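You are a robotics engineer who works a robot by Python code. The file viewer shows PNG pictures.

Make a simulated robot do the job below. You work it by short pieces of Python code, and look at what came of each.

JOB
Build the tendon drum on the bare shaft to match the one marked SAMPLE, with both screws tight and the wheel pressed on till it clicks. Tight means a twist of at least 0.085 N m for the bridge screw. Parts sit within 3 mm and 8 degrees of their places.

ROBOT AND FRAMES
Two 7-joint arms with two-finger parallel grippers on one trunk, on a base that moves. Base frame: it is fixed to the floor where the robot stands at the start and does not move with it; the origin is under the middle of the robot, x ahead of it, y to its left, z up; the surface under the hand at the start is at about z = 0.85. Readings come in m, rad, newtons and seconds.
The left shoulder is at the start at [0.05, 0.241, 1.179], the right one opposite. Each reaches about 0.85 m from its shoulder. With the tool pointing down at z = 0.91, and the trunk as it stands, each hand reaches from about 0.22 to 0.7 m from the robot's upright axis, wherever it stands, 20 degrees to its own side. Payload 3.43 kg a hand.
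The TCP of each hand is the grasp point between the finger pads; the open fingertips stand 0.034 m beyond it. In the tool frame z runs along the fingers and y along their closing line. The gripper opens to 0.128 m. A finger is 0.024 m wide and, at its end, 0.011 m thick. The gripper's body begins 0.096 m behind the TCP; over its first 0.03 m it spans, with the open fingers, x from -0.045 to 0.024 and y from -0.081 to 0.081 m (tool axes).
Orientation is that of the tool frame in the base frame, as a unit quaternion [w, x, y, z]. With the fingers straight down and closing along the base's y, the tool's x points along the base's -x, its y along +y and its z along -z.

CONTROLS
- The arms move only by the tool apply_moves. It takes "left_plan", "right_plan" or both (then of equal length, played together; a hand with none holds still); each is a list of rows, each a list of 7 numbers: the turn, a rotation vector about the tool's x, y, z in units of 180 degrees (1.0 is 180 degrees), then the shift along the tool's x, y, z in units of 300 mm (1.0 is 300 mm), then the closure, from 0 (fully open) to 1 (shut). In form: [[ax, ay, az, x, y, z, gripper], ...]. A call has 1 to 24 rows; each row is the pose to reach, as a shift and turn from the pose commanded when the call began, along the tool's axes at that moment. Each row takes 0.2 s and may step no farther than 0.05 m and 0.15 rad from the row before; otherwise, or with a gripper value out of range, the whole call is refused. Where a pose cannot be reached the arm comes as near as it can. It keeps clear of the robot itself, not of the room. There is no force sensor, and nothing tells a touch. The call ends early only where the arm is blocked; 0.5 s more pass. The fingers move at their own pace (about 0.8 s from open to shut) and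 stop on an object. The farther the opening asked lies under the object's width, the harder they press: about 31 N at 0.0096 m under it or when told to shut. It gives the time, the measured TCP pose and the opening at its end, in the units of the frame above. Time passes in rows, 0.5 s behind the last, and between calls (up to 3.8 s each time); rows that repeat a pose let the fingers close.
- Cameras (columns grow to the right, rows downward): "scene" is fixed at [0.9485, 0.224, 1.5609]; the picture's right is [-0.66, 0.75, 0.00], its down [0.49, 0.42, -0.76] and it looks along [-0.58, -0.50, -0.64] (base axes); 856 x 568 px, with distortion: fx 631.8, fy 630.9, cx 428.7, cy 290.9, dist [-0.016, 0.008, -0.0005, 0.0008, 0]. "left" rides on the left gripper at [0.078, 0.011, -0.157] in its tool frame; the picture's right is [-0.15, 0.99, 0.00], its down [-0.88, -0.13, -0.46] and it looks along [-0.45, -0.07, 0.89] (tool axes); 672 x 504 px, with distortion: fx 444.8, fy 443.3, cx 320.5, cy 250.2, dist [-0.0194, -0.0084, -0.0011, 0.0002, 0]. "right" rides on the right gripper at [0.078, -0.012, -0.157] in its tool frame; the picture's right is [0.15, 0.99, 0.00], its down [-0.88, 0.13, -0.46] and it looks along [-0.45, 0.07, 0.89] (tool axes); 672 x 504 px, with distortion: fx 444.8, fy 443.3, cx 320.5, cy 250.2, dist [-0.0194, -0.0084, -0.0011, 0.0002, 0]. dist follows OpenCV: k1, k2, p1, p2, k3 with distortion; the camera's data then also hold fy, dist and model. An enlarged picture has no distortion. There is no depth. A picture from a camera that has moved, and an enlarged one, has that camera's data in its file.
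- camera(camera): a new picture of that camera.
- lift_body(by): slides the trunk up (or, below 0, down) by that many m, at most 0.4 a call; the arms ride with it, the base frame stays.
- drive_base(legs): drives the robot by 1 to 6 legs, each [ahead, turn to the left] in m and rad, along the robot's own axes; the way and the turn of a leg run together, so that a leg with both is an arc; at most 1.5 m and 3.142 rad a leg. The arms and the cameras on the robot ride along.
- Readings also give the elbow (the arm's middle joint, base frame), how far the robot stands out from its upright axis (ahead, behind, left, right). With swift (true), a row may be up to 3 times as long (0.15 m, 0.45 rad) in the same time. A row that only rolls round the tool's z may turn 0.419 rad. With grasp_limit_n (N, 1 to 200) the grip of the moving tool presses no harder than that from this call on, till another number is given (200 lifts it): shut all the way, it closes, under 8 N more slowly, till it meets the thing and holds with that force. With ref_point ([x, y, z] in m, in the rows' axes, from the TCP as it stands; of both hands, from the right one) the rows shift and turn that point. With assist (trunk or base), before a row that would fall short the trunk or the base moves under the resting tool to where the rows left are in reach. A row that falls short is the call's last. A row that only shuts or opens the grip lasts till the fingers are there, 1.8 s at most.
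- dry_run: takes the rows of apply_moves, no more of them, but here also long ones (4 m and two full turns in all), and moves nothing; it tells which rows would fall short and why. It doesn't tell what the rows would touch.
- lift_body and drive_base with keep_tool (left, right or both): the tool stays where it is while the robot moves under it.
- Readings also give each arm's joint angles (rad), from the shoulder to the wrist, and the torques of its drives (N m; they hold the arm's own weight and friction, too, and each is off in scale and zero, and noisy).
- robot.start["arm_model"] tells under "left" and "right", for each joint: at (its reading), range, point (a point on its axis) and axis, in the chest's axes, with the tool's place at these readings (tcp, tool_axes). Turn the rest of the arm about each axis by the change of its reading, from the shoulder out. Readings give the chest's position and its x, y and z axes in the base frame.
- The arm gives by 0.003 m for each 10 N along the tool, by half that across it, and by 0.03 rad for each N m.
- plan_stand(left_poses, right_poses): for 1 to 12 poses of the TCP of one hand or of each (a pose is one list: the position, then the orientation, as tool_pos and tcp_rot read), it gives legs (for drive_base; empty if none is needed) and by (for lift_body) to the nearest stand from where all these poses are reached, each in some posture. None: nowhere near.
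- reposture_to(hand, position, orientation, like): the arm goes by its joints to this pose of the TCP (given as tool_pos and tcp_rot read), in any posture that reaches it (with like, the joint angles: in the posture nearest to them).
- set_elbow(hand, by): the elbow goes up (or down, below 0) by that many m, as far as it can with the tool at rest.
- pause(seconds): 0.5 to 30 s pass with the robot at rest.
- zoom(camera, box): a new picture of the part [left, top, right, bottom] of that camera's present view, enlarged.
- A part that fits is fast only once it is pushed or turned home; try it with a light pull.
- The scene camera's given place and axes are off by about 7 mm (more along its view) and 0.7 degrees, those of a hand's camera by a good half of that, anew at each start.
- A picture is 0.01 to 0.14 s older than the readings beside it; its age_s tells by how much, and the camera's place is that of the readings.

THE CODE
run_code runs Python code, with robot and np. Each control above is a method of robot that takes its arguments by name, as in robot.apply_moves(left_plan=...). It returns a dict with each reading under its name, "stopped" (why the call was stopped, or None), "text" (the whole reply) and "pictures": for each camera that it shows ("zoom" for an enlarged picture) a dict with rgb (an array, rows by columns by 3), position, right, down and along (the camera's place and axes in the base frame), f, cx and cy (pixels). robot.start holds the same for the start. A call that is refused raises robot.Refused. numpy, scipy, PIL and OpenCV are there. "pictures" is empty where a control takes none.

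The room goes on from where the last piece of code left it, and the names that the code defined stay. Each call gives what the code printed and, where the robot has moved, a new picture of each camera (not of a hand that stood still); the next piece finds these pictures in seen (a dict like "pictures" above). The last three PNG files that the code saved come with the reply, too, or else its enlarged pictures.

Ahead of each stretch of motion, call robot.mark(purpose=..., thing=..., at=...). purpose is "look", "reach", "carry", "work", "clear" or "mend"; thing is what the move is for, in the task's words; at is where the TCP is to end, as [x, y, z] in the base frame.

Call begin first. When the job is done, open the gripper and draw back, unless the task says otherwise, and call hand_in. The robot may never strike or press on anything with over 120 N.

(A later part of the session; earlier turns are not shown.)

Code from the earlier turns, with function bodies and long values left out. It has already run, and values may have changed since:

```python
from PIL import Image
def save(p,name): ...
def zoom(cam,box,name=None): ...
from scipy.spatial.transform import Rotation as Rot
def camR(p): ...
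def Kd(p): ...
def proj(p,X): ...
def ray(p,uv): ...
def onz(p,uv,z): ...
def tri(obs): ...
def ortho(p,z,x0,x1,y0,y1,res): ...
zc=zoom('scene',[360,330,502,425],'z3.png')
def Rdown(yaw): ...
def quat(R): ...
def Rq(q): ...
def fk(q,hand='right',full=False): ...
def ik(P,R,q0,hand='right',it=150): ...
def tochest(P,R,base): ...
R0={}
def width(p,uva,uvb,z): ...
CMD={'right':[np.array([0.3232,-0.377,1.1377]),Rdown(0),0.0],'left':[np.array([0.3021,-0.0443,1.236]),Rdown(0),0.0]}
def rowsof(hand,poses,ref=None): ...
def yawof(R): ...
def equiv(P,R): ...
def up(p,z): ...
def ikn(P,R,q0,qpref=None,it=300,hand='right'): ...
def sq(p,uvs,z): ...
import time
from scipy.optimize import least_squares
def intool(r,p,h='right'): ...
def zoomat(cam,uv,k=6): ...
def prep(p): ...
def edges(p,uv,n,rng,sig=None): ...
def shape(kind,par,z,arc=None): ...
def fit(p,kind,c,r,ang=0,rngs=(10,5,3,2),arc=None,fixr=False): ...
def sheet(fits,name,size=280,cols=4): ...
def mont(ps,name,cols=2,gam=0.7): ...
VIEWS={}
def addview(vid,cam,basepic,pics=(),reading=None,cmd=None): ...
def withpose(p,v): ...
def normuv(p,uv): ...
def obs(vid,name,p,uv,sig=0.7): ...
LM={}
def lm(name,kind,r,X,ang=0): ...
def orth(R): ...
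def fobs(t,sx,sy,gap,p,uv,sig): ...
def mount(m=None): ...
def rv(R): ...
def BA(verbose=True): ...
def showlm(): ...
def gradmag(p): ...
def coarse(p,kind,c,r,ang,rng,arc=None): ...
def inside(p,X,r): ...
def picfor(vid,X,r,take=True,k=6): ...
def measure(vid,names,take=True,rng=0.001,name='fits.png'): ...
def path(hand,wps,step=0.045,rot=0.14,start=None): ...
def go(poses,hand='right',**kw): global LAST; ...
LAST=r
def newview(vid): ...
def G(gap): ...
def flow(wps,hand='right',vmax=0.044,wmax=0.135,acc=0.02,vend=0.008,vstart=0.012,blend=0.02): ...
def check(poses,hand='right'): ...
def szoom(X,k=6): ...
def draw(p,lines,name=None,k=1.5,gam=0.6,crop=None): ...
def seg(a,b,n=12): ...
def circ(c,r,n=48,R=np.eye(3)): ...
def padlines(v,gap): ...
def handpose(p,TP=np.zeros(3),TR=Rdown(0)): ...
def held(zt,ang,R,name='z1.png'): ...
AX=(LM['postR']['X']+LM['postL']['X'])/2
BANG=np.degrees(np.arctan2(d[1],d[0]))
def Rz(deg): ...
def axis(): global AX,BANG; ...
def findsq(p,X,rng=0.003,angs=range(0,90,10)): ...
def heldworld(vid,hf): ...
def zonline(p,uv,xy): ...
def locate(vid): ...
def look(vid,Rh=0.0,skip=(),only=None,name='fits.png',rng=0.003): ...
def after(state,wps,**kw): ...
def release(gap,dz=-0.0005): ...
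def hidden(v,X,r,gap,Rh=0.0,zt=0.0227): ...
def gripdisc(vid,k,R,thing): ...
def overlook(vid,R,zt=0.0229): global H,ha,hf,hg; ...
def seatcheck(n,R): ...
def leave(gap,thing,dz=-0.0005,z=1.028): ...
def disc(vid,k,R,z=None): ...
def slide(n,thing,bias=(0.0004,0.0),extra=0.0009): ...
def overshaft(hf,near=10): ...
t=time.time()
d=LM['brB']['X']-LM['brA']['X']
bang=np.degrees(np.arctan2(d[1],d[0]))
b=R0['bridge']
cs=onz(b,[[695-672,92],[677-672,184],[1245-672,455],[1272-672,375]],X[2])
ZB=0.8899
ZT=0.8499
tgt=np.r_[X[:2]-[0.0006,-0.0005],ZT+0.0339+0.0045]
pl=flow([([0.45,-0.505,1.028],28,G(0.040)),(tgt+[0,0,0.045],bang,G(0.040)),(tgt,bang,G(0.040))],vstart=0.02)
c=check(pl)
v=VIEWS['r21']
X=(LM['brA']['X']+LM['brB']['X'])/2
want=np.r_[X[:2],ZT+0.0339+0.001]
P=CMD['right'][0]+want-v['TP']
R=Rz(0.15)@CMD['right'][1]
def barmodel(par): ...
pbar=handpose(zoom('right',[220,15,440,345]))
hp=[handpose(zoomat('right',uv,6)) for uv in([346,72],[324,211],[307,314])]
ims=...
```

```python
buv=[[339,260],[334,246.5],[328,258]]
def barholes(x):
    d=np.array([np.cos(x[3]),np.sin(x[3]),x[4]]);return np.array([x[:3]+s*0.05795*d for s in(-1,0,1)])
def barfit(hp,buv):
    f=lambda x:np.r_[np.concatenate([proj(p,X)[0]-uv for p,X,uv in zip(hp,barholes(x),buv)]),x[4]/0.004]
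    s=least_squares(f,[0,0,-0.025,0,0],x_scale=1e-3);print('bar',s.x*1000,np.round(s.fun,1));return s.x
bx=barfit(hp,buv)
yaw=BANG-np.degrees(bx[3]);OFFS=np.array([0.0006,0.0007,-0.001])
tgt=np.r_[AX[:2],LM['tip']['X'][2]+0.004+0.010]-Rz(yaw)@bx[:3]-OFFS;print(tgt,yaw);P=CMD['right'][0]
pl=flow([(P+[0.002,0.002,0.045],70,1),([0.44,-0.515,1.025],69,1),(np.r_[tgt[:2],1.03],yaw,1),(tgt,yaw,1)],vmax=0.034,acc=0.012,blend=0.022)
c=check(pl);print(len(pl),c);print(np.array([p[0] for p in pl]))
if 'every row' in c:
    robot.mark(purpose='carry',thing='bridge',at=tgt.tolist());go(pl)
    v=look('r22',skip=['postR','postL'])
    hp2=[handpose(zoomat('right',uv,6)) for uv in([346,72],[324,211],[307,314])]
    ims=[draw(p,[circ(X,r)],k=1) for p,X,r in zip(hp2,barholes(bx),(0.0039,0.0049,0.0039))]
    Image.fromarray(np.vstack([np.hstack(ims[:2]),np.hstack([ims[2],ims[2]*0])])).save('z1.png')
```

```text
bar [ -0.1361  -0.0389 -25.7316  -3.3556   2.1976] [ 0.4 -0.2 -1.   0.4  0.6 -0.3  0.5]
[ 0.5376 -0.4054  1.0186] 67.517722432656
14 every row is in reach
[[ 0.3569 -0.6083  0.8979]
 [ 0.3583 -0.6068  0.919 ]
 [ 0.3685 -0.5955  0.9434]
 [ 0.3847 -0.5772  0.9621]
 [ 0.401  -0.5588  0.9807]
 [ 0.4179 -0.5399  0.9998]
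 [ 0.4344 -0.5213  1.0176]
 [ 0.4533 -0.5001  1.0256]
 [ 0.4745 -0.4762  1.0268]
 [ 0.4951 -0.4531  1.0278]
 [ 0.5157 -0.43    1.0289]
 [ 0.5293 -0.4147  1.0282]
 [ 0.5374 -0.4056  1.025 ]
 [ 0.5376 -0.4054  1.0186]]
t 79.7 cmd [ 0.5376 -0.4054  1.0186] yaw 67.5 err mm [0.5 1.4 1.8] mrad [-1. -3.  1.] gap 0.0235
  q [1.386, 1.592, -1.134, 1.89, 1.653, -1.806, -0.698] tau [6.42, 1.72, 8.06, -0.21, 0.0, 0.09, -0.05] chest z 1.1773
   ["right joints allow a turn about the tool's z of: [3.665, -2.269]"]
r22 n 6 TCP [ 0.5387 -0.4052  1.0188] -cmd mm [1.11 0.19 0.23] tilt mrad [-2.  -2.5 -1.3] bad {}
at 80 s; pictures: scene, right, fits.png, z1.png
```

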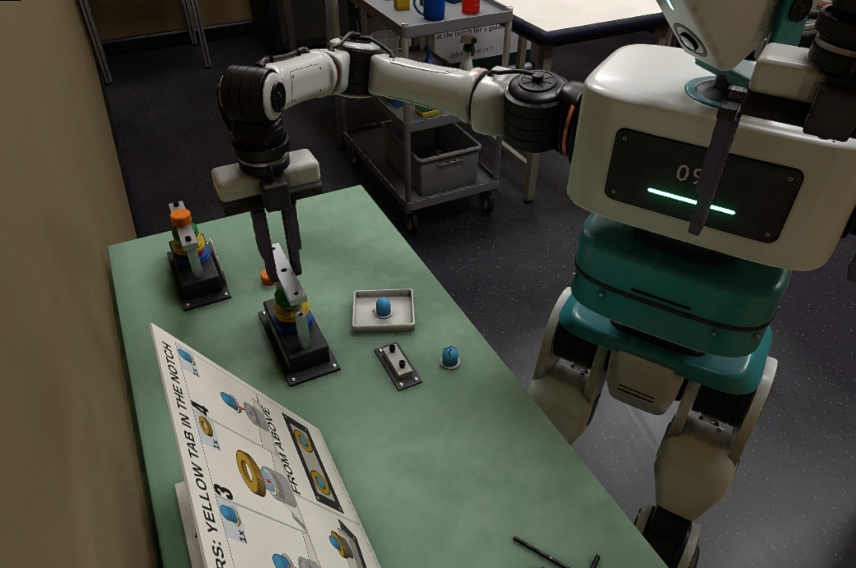

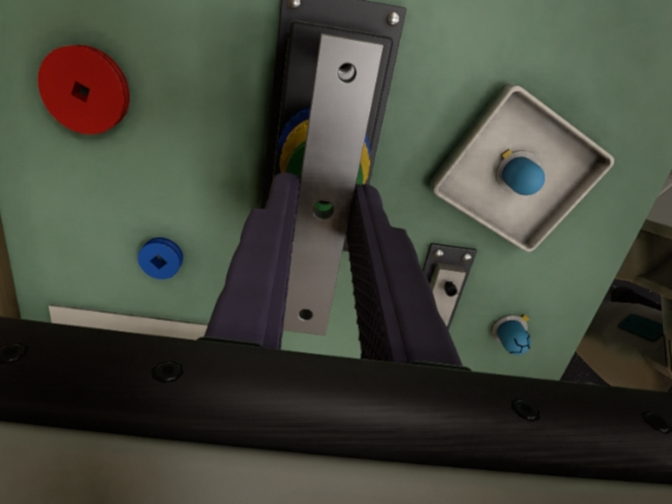

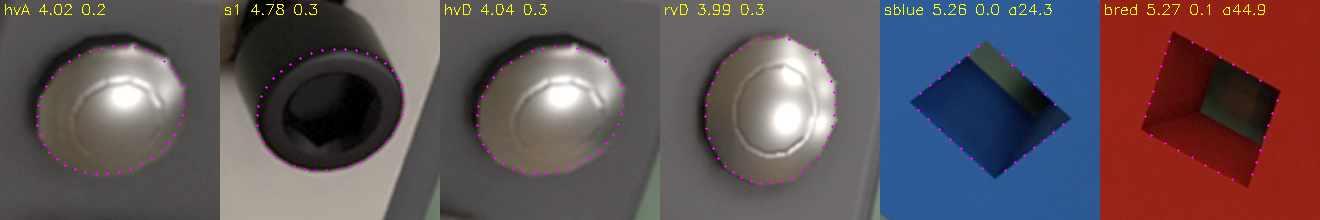

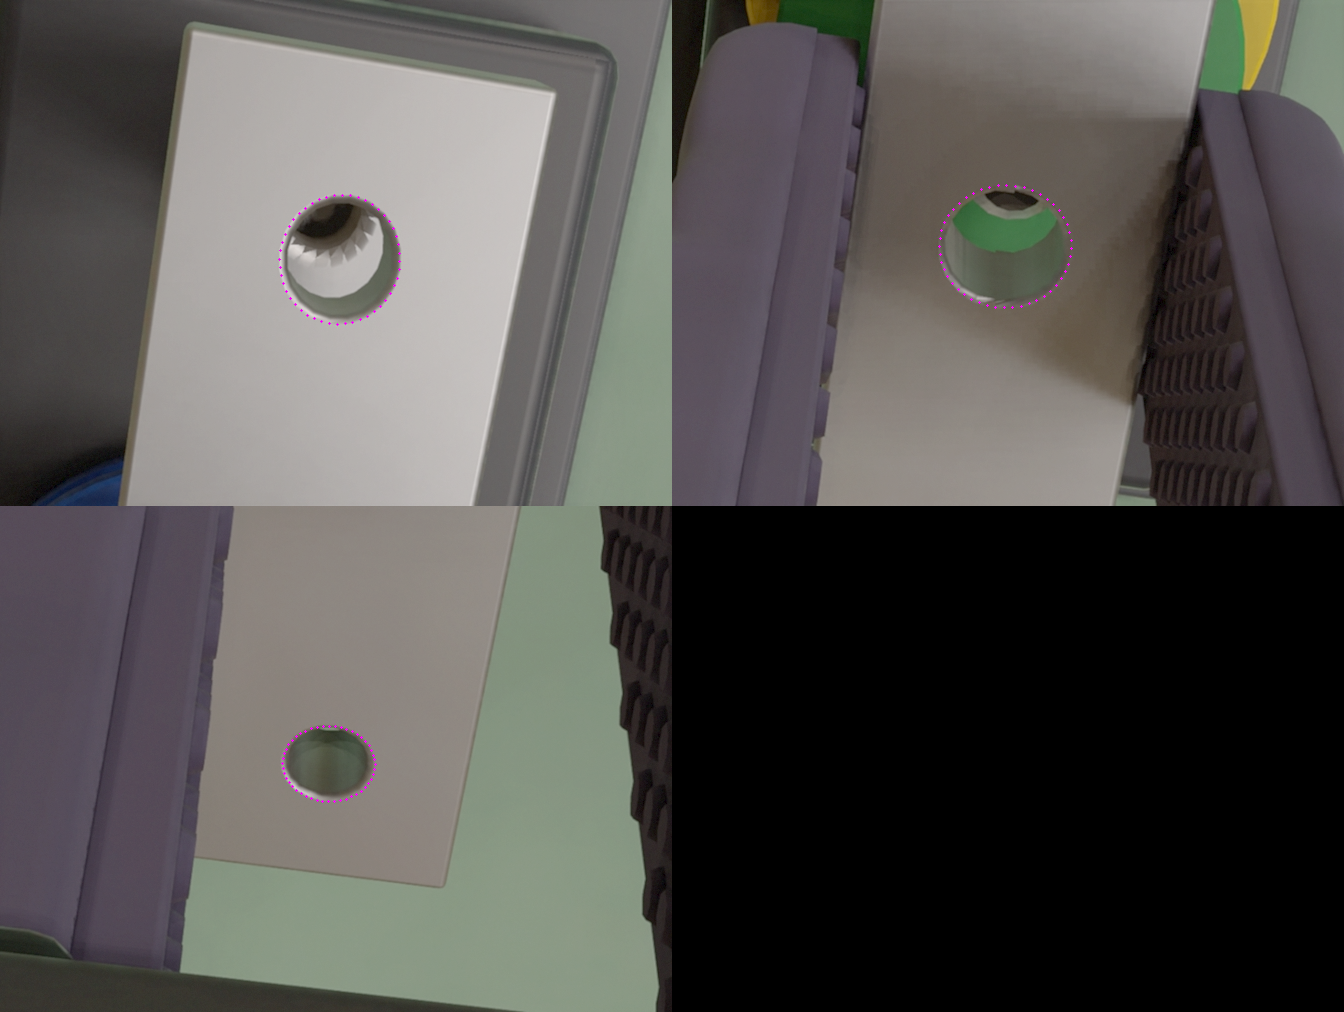

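```python
def barworld(vid):
    v=VIEWS[vid];Hs=v['TP']+barholes(bx)@(v['TR']@Rdown(0).T).T
    T=np.array([LM['postR']['X'],AX,LM['postL']['X']]);d=Hs[2]-Hs[0]
    a=np.degrees(np.arctan2(d[1],d[0]))-BANG
    print('off mm',np.round((Hs-T)*1000,2).tolist(),'turn',round(a,3));return Hs,a
Hs,a=barworld('r22')
ps=szoom(Hs[1]);draw(ps,[circ(X,r) for X,r in zip(Hs,(0.0039,0.0049,0.0039))],'z1.png',k=3,crop=(250,80,620,500))
```

```text
off mm [[0.5, -0.54, 39.14], [0.57, -0.56, 39.21], [0.65, -0.59, 39.28]] turn -0.076
at 80 s; pictures: z1.png
```

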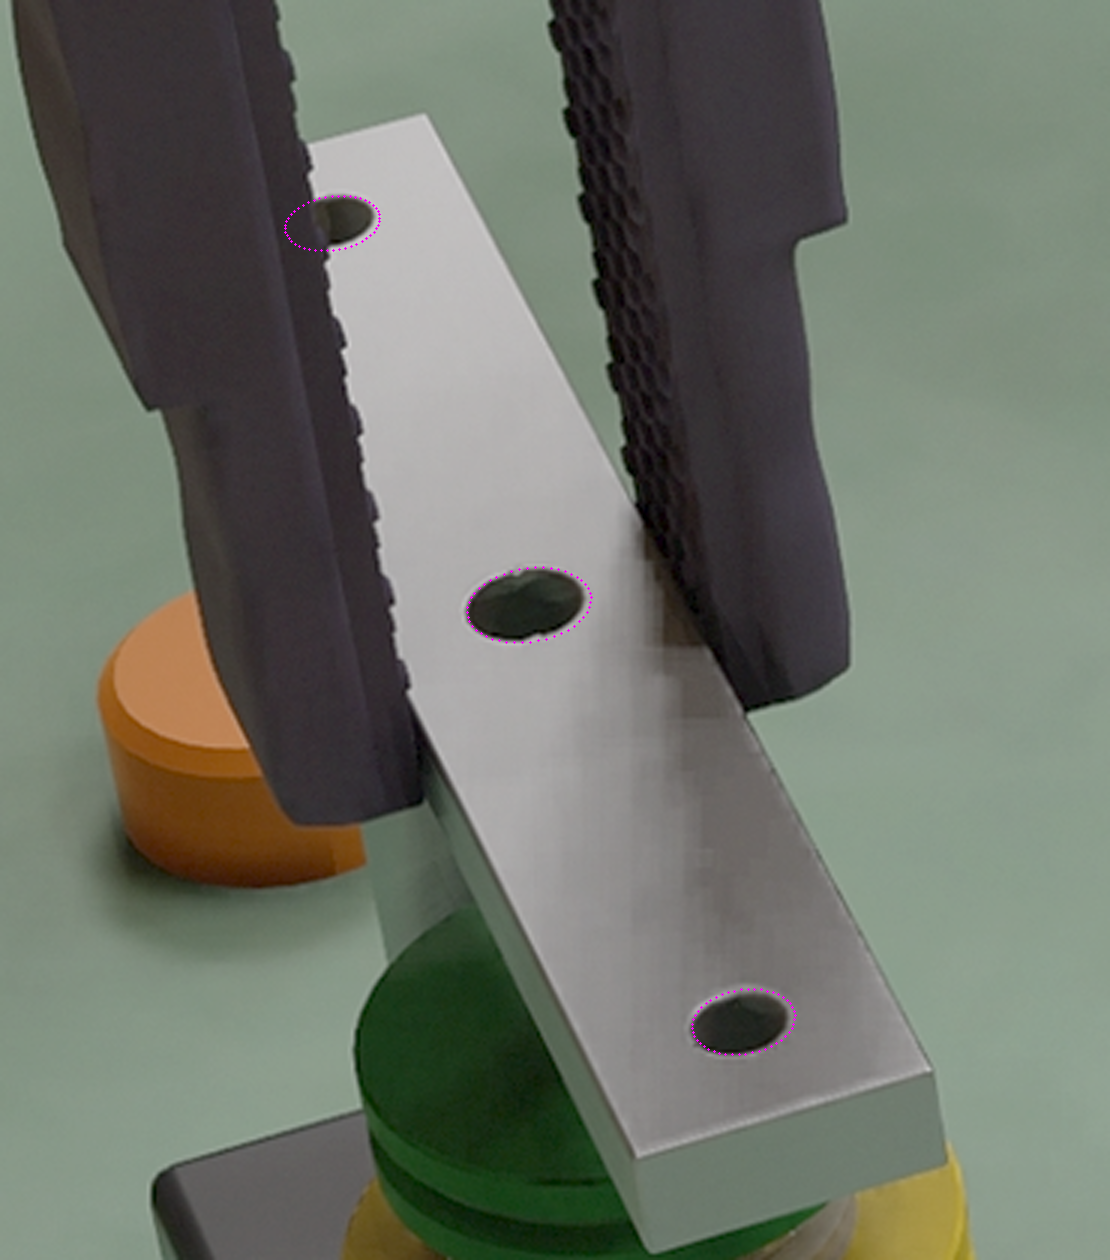

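```python
P=CMD['right'][0]+[-0.00065,0.0003,0];R=Rz(0.05)@CMD['right'][1]
poses=[(P+[0,0,dz],R,1.0) for dz in(-0.002,-0.0055,-0.009,-0.017,-0.0235,-0.0268)]
robot.mark(purpose='carry',thing='bridge',at=poses[-1][0].tolist());go(poses)
def barlook(vid):
    global Hs,a
    v=look(vid,skip=['postR','postL']);Hs,a=barworld(vid)
    hp2=[withpose(zoomat('right',uv,6),v) for uv in([346,72],[324,211],[307,314])]
    ims=[draw(p,[circ(X,r),circ(T,q,24)],k=2,crop=(170,110,500,400)) for p,X,r,T,q in zip(hp2,Hs,(0.0039,0.0049,0.0039),(LM['postR']['X'],LM['tip']['X'],LM['postL']['X']),(0.0028,0.0022,0.0028))]
    Image.fromarray(np.hstack(ims[:2])).save('z1.png')
barlook('r23')
```

```text
t 81.2 cmd [ 0.5369 -0.4051  0.9918] yaw 67.6 err mm [ 0.1 -0.4  0.6] mrad [ 1. -4.  0.] gap 0.0235
  q [1.333, 1.618, -1.176, 1.916, 1.634, -1.712, -0.703] tau [5.87, 2.51, 7.72, -0.75, -0.18, -0.72, -0.07] chest z 1.1773
   ["right joints allow a turn about the tool's z of: [3.665, -2.269]"]
r23 n 5 TCP [ 0.5375 -0.4049  0.9917] -cmd mm [ 0.56  0.18 -0.03] tilt mrad [-0.4 -4.1 -1.3] bad {}
off mm [[-0.61, -0.23, 11.96], [-0.59, -0.24, 12.15], [-0.56, -0.24, 12.34]] turn -0.021
at 81 s; pictures: scene, right, fits.png, z1.png
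```

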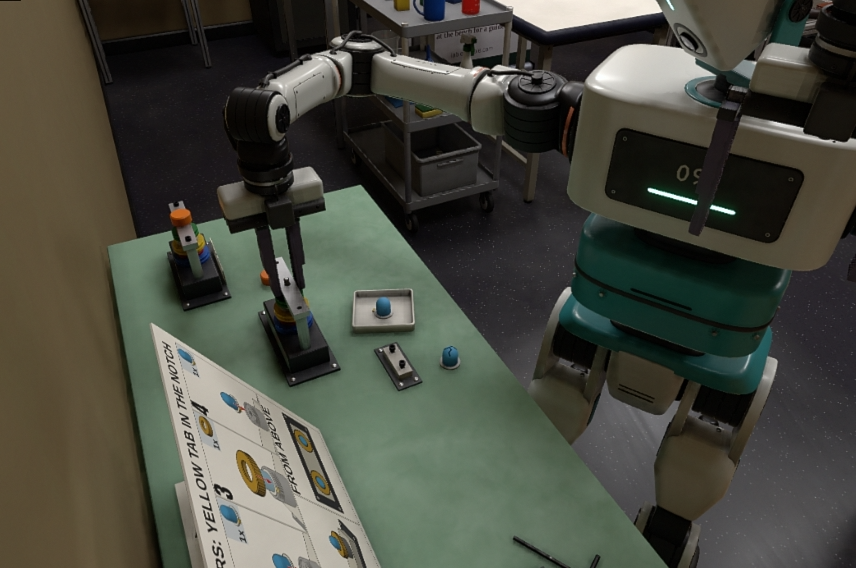

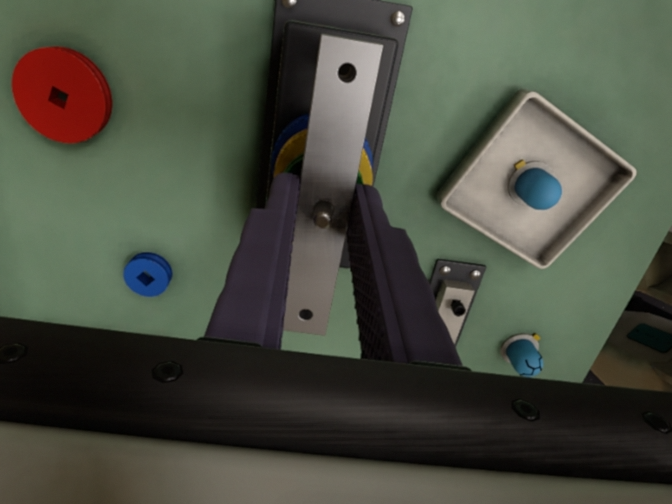

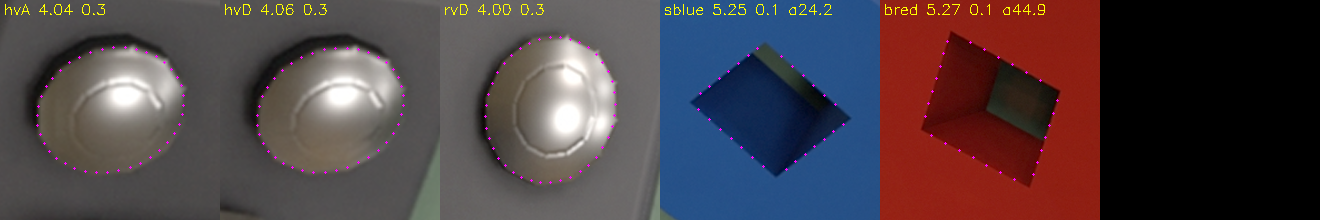

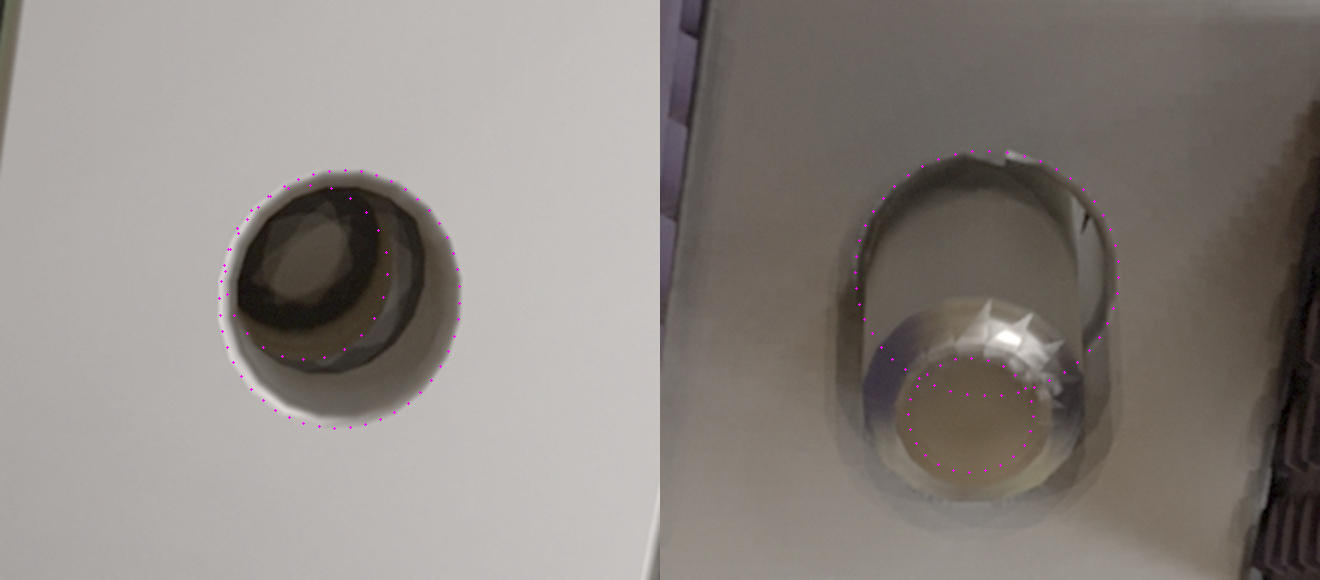

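```python
P=CMD['right'][0]+[0.0007,0.0003,0];R=CMD['right'][1]
poses=[(P+[0,0,dz],R,1.0) for dz in(-0.0008,-0.0021)]
robot.mark(purpose='carry',thing='bridge',at=poses[-1][0].tolist());go(poses)
barlook('r24')
```

```text
t 81.8 cmd [ 0.5376 -0.4048  0.9897] yaw 67.6 err mm [ 0.8 -0.5  0.8] mrad [-2. -1.  0.] gap 0.0235
  q [1.332, 1.613, -1.176, 1.913, 1.63, -1.714, -0.7] tau [6.51, 1.66, 8.56, -0.31, -0.05, -0.02, -0.05] chest z 1.1773
   ["right joints allow a turn about the tool's z of: [3.665, -2.269]"]
r24 n 6 TCP [ 0.5379 -0.4046  0.9902] -cmd mm [0.26 0.21 0.51] tilt mrad [-2.4 -0.8 -2. ] bad {}
off mm [[-0.34, 0.07, 10.58], [-0.27, 0.05, 10.59], [-0.21, 0.03, 10.61]] turn -0.067
at 82 s; pictures: scene, fits.png, z1.png
```

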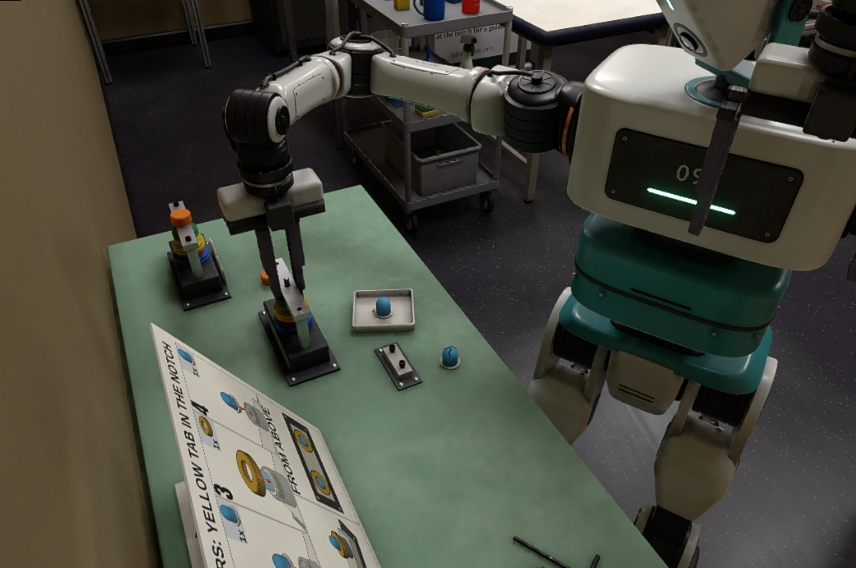

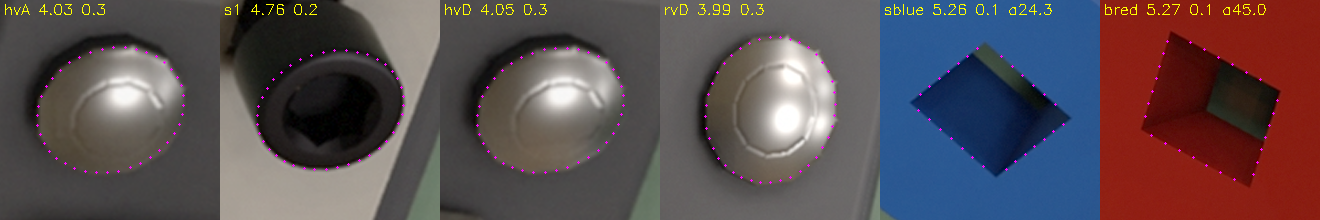

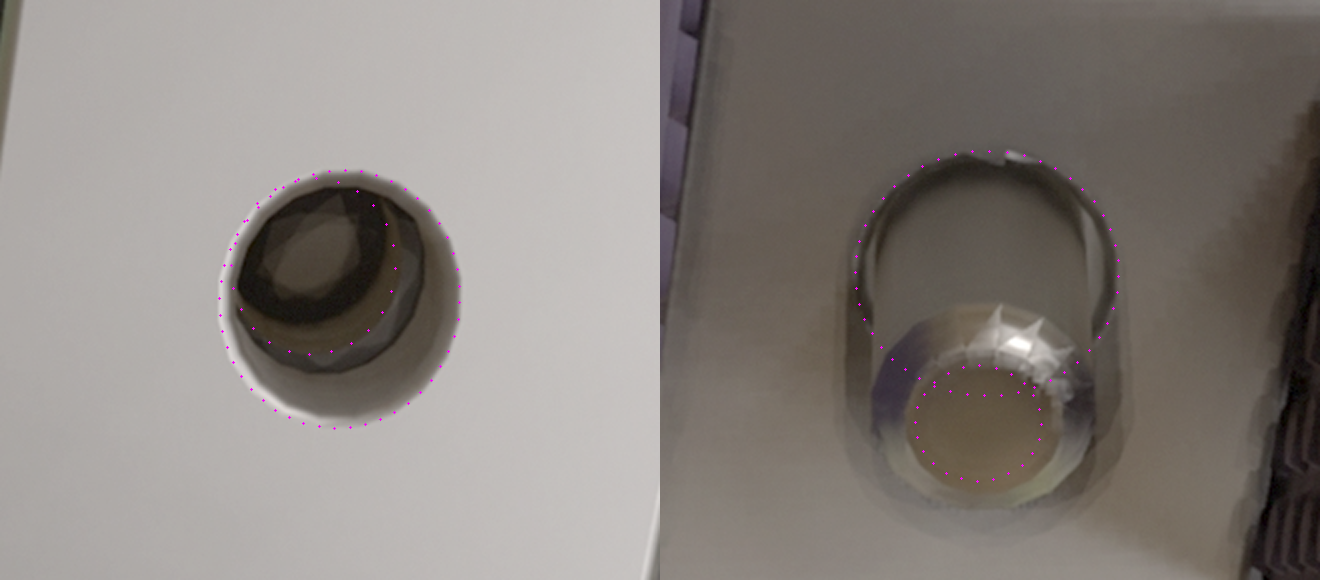

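```python
P=CMD['right'][0]+[0.0003,0,-0.0008];R=Rz(0.04)@CMD['right'][1]
robot.mark(purpose='carry',thing='bridge',at=P.tolist());go([(P,R,1.0)])
barlook('r25')
```

```text
t 82.2 cmd [ 0.5379 -0.4048  0.9889] yaw 67.6 err mm [ 0.7 -0.4  1.1] mrad [ 1. -2. -1.] gap 0.0235
  q [1.33, 1.613, -1.178, 1.913, 1.63, -1.709, -0.702] tau [5.68, 2.02, 7.36, -0.12, 0.04, 0.07, -0.05] chest z 1.1773
   ["right joints allow a turn about the tool's z of: [3.665, -2.269]"]
r25 n 6 TCP [ 0.5382 -0.4047  0.9896] -cmd mm [0.27 0.15 0.76] tilt mrad [-1.4 -1.6 -2.4] bad {}
off mm [[0.01, 0.03, 9.95], [0.06, 0.02, 10.04], [0.1, 0.0, 10.12]] turn -0.046
at 82 s; pictures: scene, fits.png, z1.png
```

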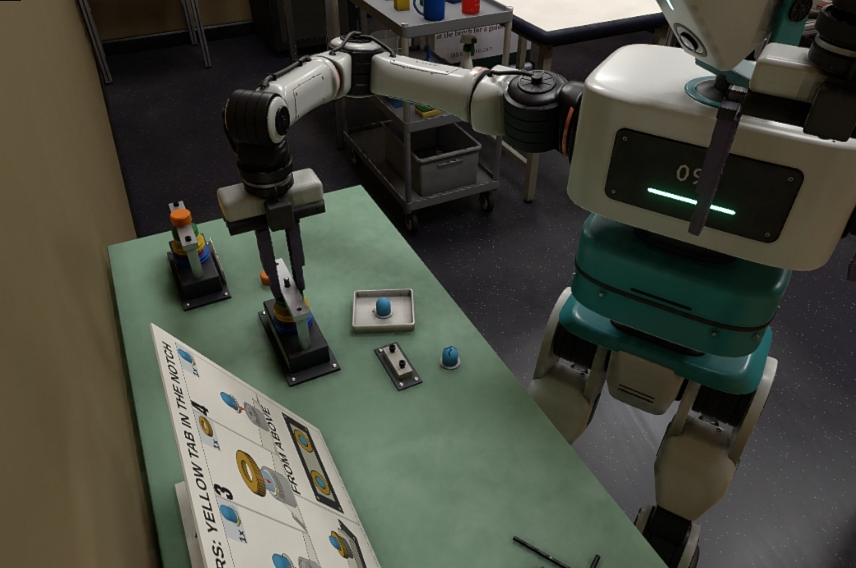

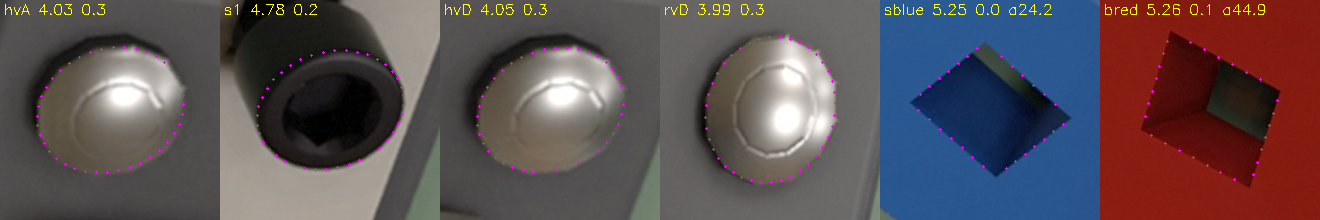

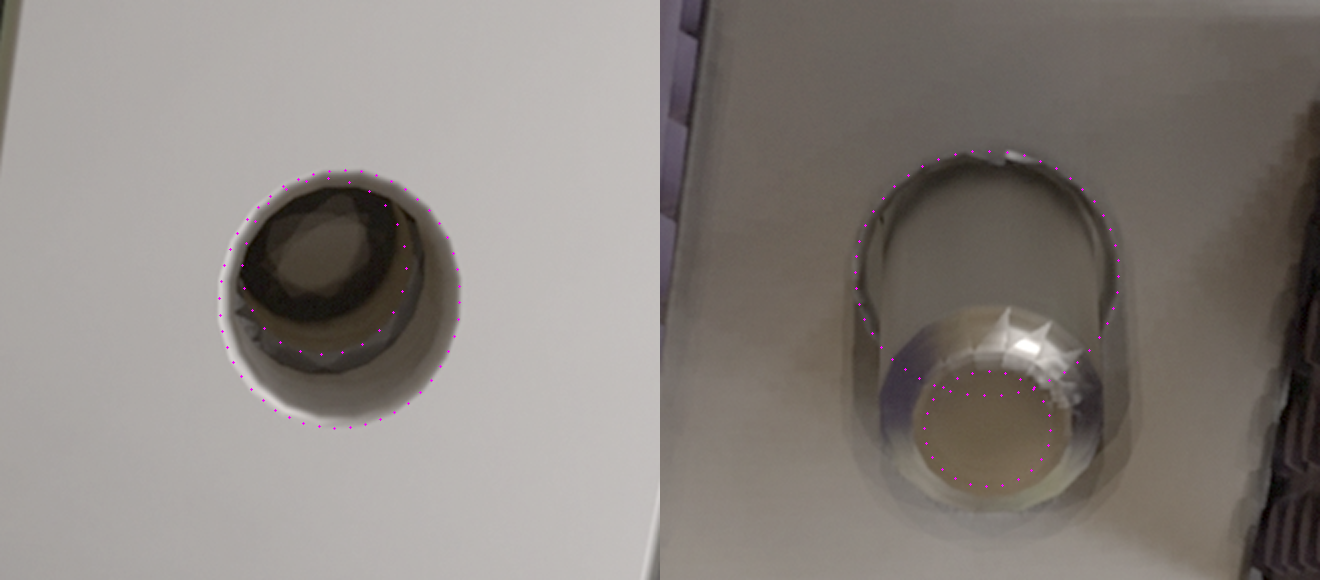

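```python
leave(0.036,'bridge',dz=0,z=1.026)
X=LM['s1']['X']
tgt=np.r_[X[:2]-[0.0006,0.0008],X[2]+0.0339-0.001]
pl=flow([([0.495,-0.32,1.026],67,G(0.022)),(tgt+[0,0,0.045],67,G(0.022)),(tgt,67,G(0.022))],vstart=0.02,vend=0.006)
c=check(pl);print(len(pl),c);print(np.array([p[0] for p in pl]))
ps=szoom(np.r_[AX[:2],0.95]);T=np.array([LM['postR']['X'],AX,LM['postL']['X']])+[0,0,0.01]
draw(ps,[circ(X,r) for X,r in zip(T,(0.0039,0.0049,0.0039))],'z1.png',k=3,crop=(250,40,620,460))
X=LM['s1']['X'];draw(zc,[circ(X,0.005),circ(X-[0,0,0.006],0.005),circ(X-[0,0,0.011],0.003)],'z2.png',k=5,crop=(120,60,320,260))
```

```text
t 83.8 cmd [ 0.5379 -0.4048  1.026 ] yaw 67.6 err mm [ 0.2 -1.1 -0.1] mrad [ 1. -4. -1.] gap 0.0358
  q [1.379, 1.59, -1.103, 1.89, 1.662, -1.827, -0.695] tau [6.53, 1.24, 7.82, -0.69, -0.04, -0.06, 0.0] chest z 1.1773
   ["right joints allow a turn about the tool's z of: [3.665, -2.269]"]
8 every row is in reach
[[ 0.5294 -0.388   1.026 ]
 [ 0.5129 -0.3553  1.026 ]
 [ 0.495  -0.3201  1.0214]
 [ 0.482  -0.2953  0.9936]
 [ 0.4697 -0.272   0.9617]
 [ 0.4662 -0.2655  0.933 ]
 [ 0.4662 -0.2655  0.9153]
 [ 0.4662 -0.2655  0.9095]]
at 84 s; pictures: scene, right, z1.png, z2.png
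```

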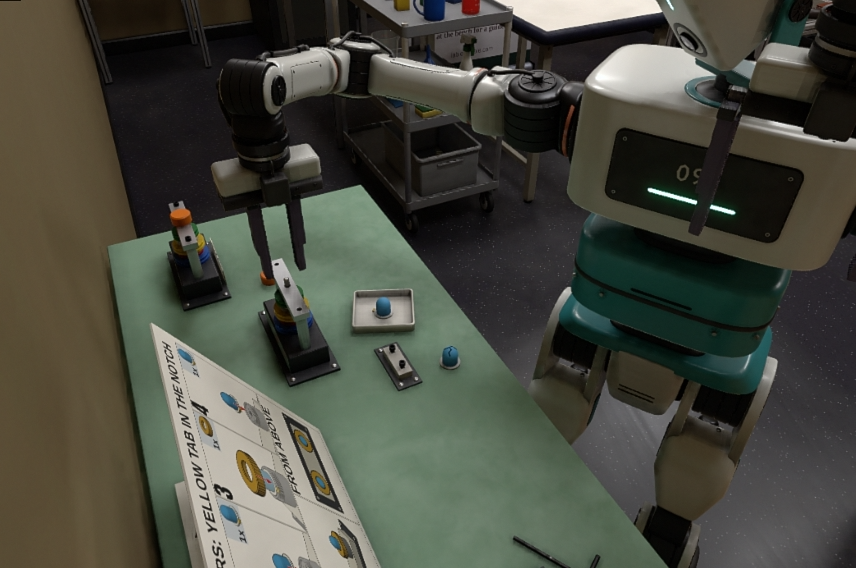

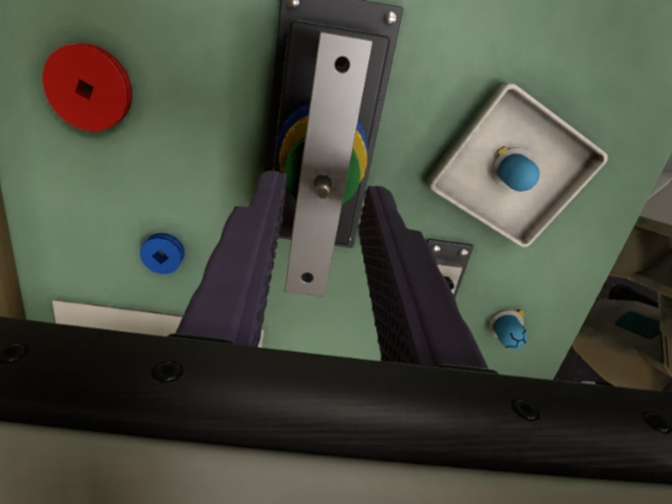

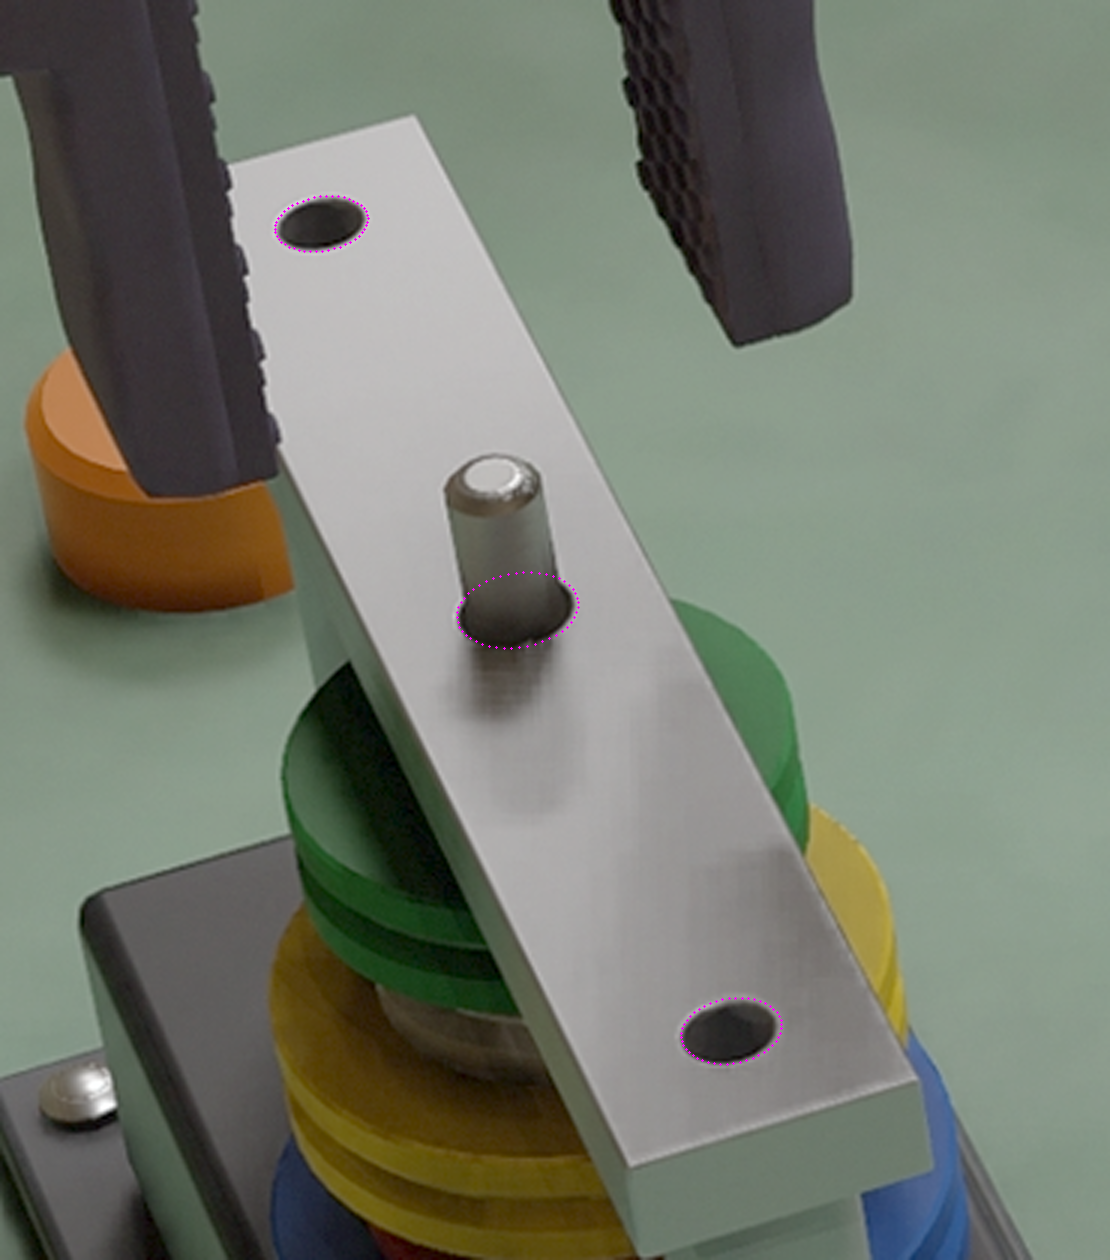

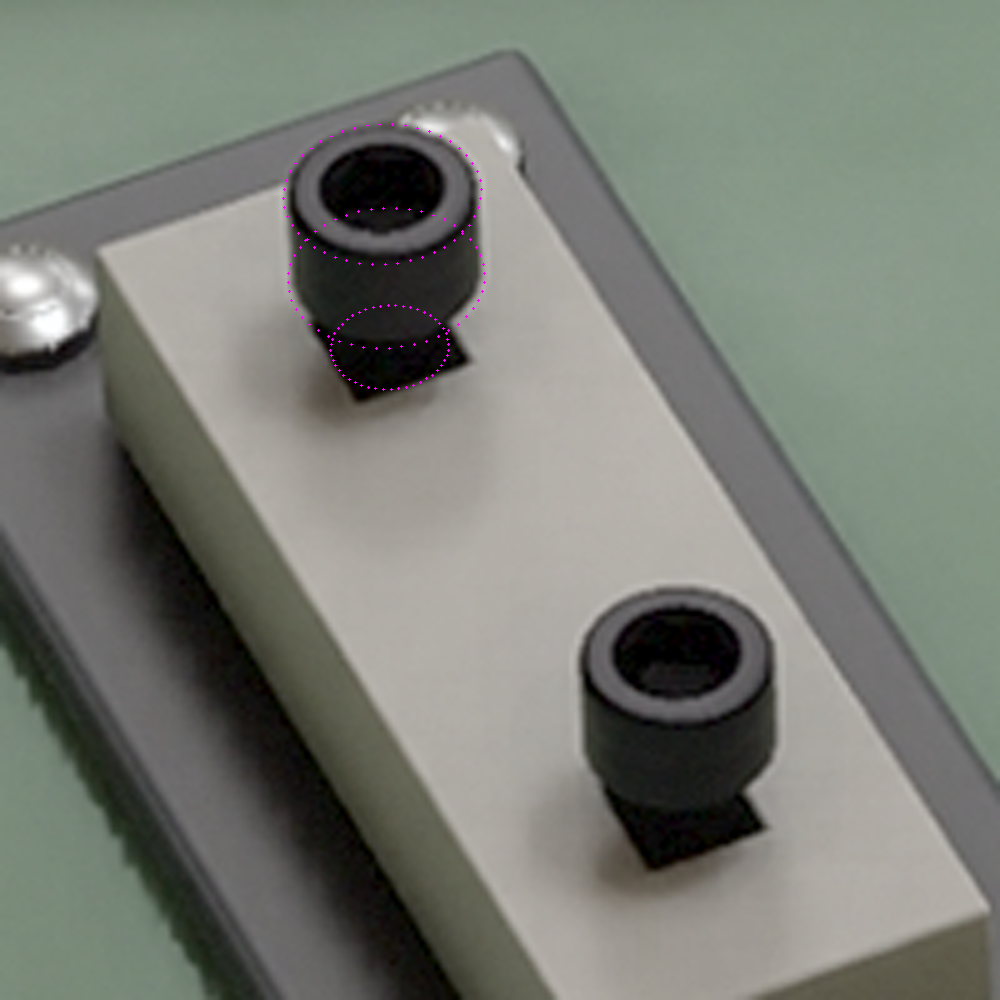

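```python
v=look('r26',skip=['postR','postL'])
for k in('postR','postL'): LM[k]['on']=False
robot.mark(purpose='reach',thing='first bridge screw',at=tgt.tolist());go(pl)
v=look('r27')
X=LM['s1']['X'];print('in tool',v['TR'].T@(X-v['TP']))
ps=szoom(X);draw(ps,padlines(v,LAST['right_finger_gap']),'z1.png',k=3,crop=(250,80,620,420))
```

```text
r26 n 5 TCP [ 0.5377 -0.4049  1.0258] -cmd mm [-0.23 -0.04 -0.16] tilt mrad [-0.6 -4.6 -2.6] bad {'rvA': array([-3.16, -2.85])}
r26 n 4 TCP [ 0.5377 -0.4048  1.026 ] -cmd mm [-0.24 -0.02 -0.03] tilt mrad [-0.6 -4.4 -2.8] bad {}
t 85.7 cmd [ 0.4662 -0.2655  0.9095] yaw 67.0 err mm [ 2.3 -1.1  0.1] mrad [ 0.  0. -0.] gap 0.0219
  q [1.127, 1.491, -1.243, 2.361, 1.466, -1.515, -0.129] tau [6.54, 2.79, 6.81, 0.41, -0.01, 0.08, -0.05] chest z 1.1773
   ["right joints allow a turn about the tool's z of: [3.142, -2.793]"]
r27 n 6 TCP [ 0.4681 -0.2658  0.9087] -cmd mm [ 1.9  -0.37 -0.74] tilt mrad [-0.7  0.8 -0.7] bad {}
in tool [-0.0006  0.0016  0.0322]
at 86 s; pictures: scene, right, fits.png, z1.png
```

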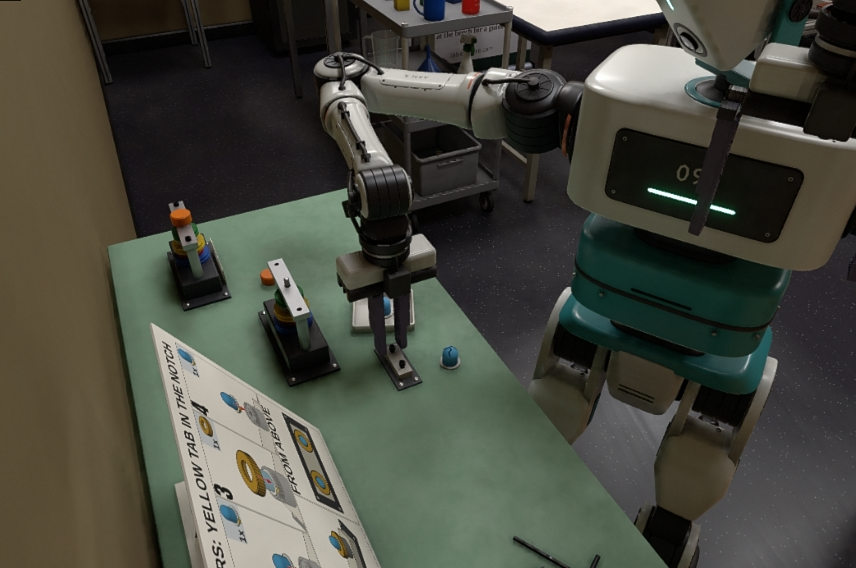

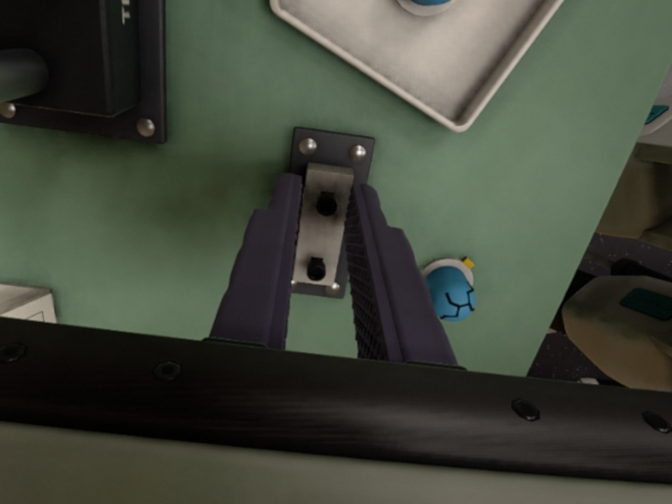

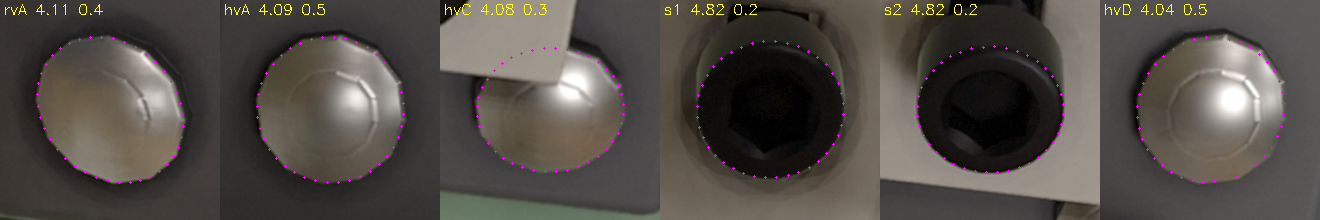

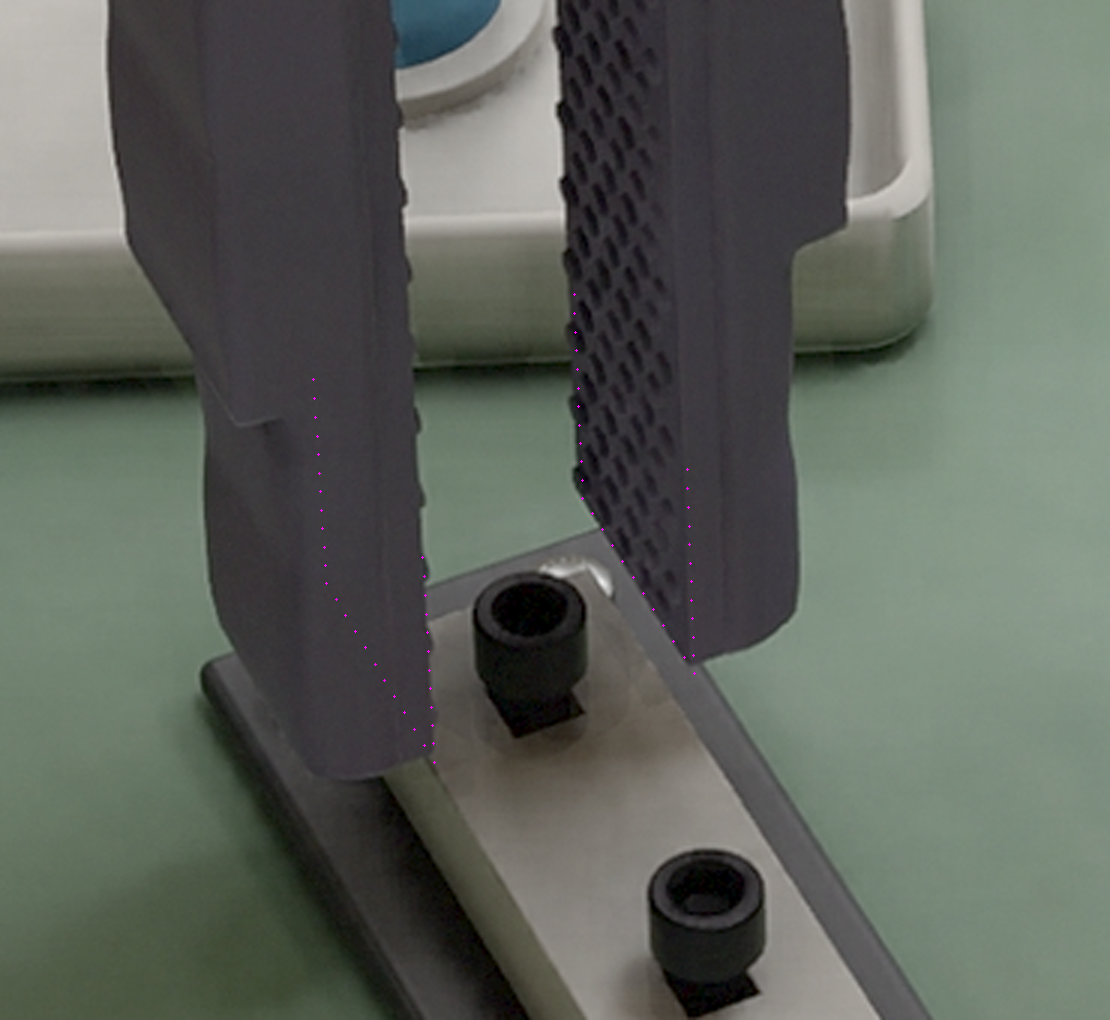

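```python
want=np.r_[X[:2],0.8705+0.0335];P=CMD['right'][0]+want-v['TP'];R=CMD['right'][1];print(P)
robot.mark(purpose='reach',thing='first bridge screw',at=P.tolist())
go([(P+[0,0,0.001],R,G(0.022)),(P,R,G(0.018)),(P,R,1.0)])
LM['s1']['on']=False
v=look('r28')
X=LM['s1']['X'];print('in tool',v['TR'].T@(X-v['TP']))
ps=szoom(X);draw(ps,padlines(v,LAST['right_finger_gap']),'z1.png',k=3,crop=(250,80,620,420))
ph=withpose(zoomat('right',[324,205]),v);draw(ph,[circ(X,0.0048)],'z2.png',gam=0.45)
```

```text
[ 0.4649 -0.2643  0.9047]
t 86.7 cmd [ 0.4649 -0.2643  0.9047] yaw 67.0 err mm [ 1.3 -0.4 -0.8] mrad [-1. -3. -2.] gap 0.0087
  q [1.117, 1.485, -1.25, 2.368, 1.449, -1.504, -0.115] tau [6.13, 2.12, 6.05, 0.52, 0.1, -0.01, -0.02] chest z 1.1773
   ["right joints allow a turn about the tool's z of: [2.967, -2.793]"]
r28 n 3 TCP [ 0.4663 -0.2638  0.9042] -cmd mm [ 1.32  0.46 -0.55] tilt mrad [-0.9 -2.1 -1.4] bad {}
in tool [ 0.0005 -0.0008  0.0276]
at 87 s; pictures: scene, right, fits.png, z1.png, z2.png
```

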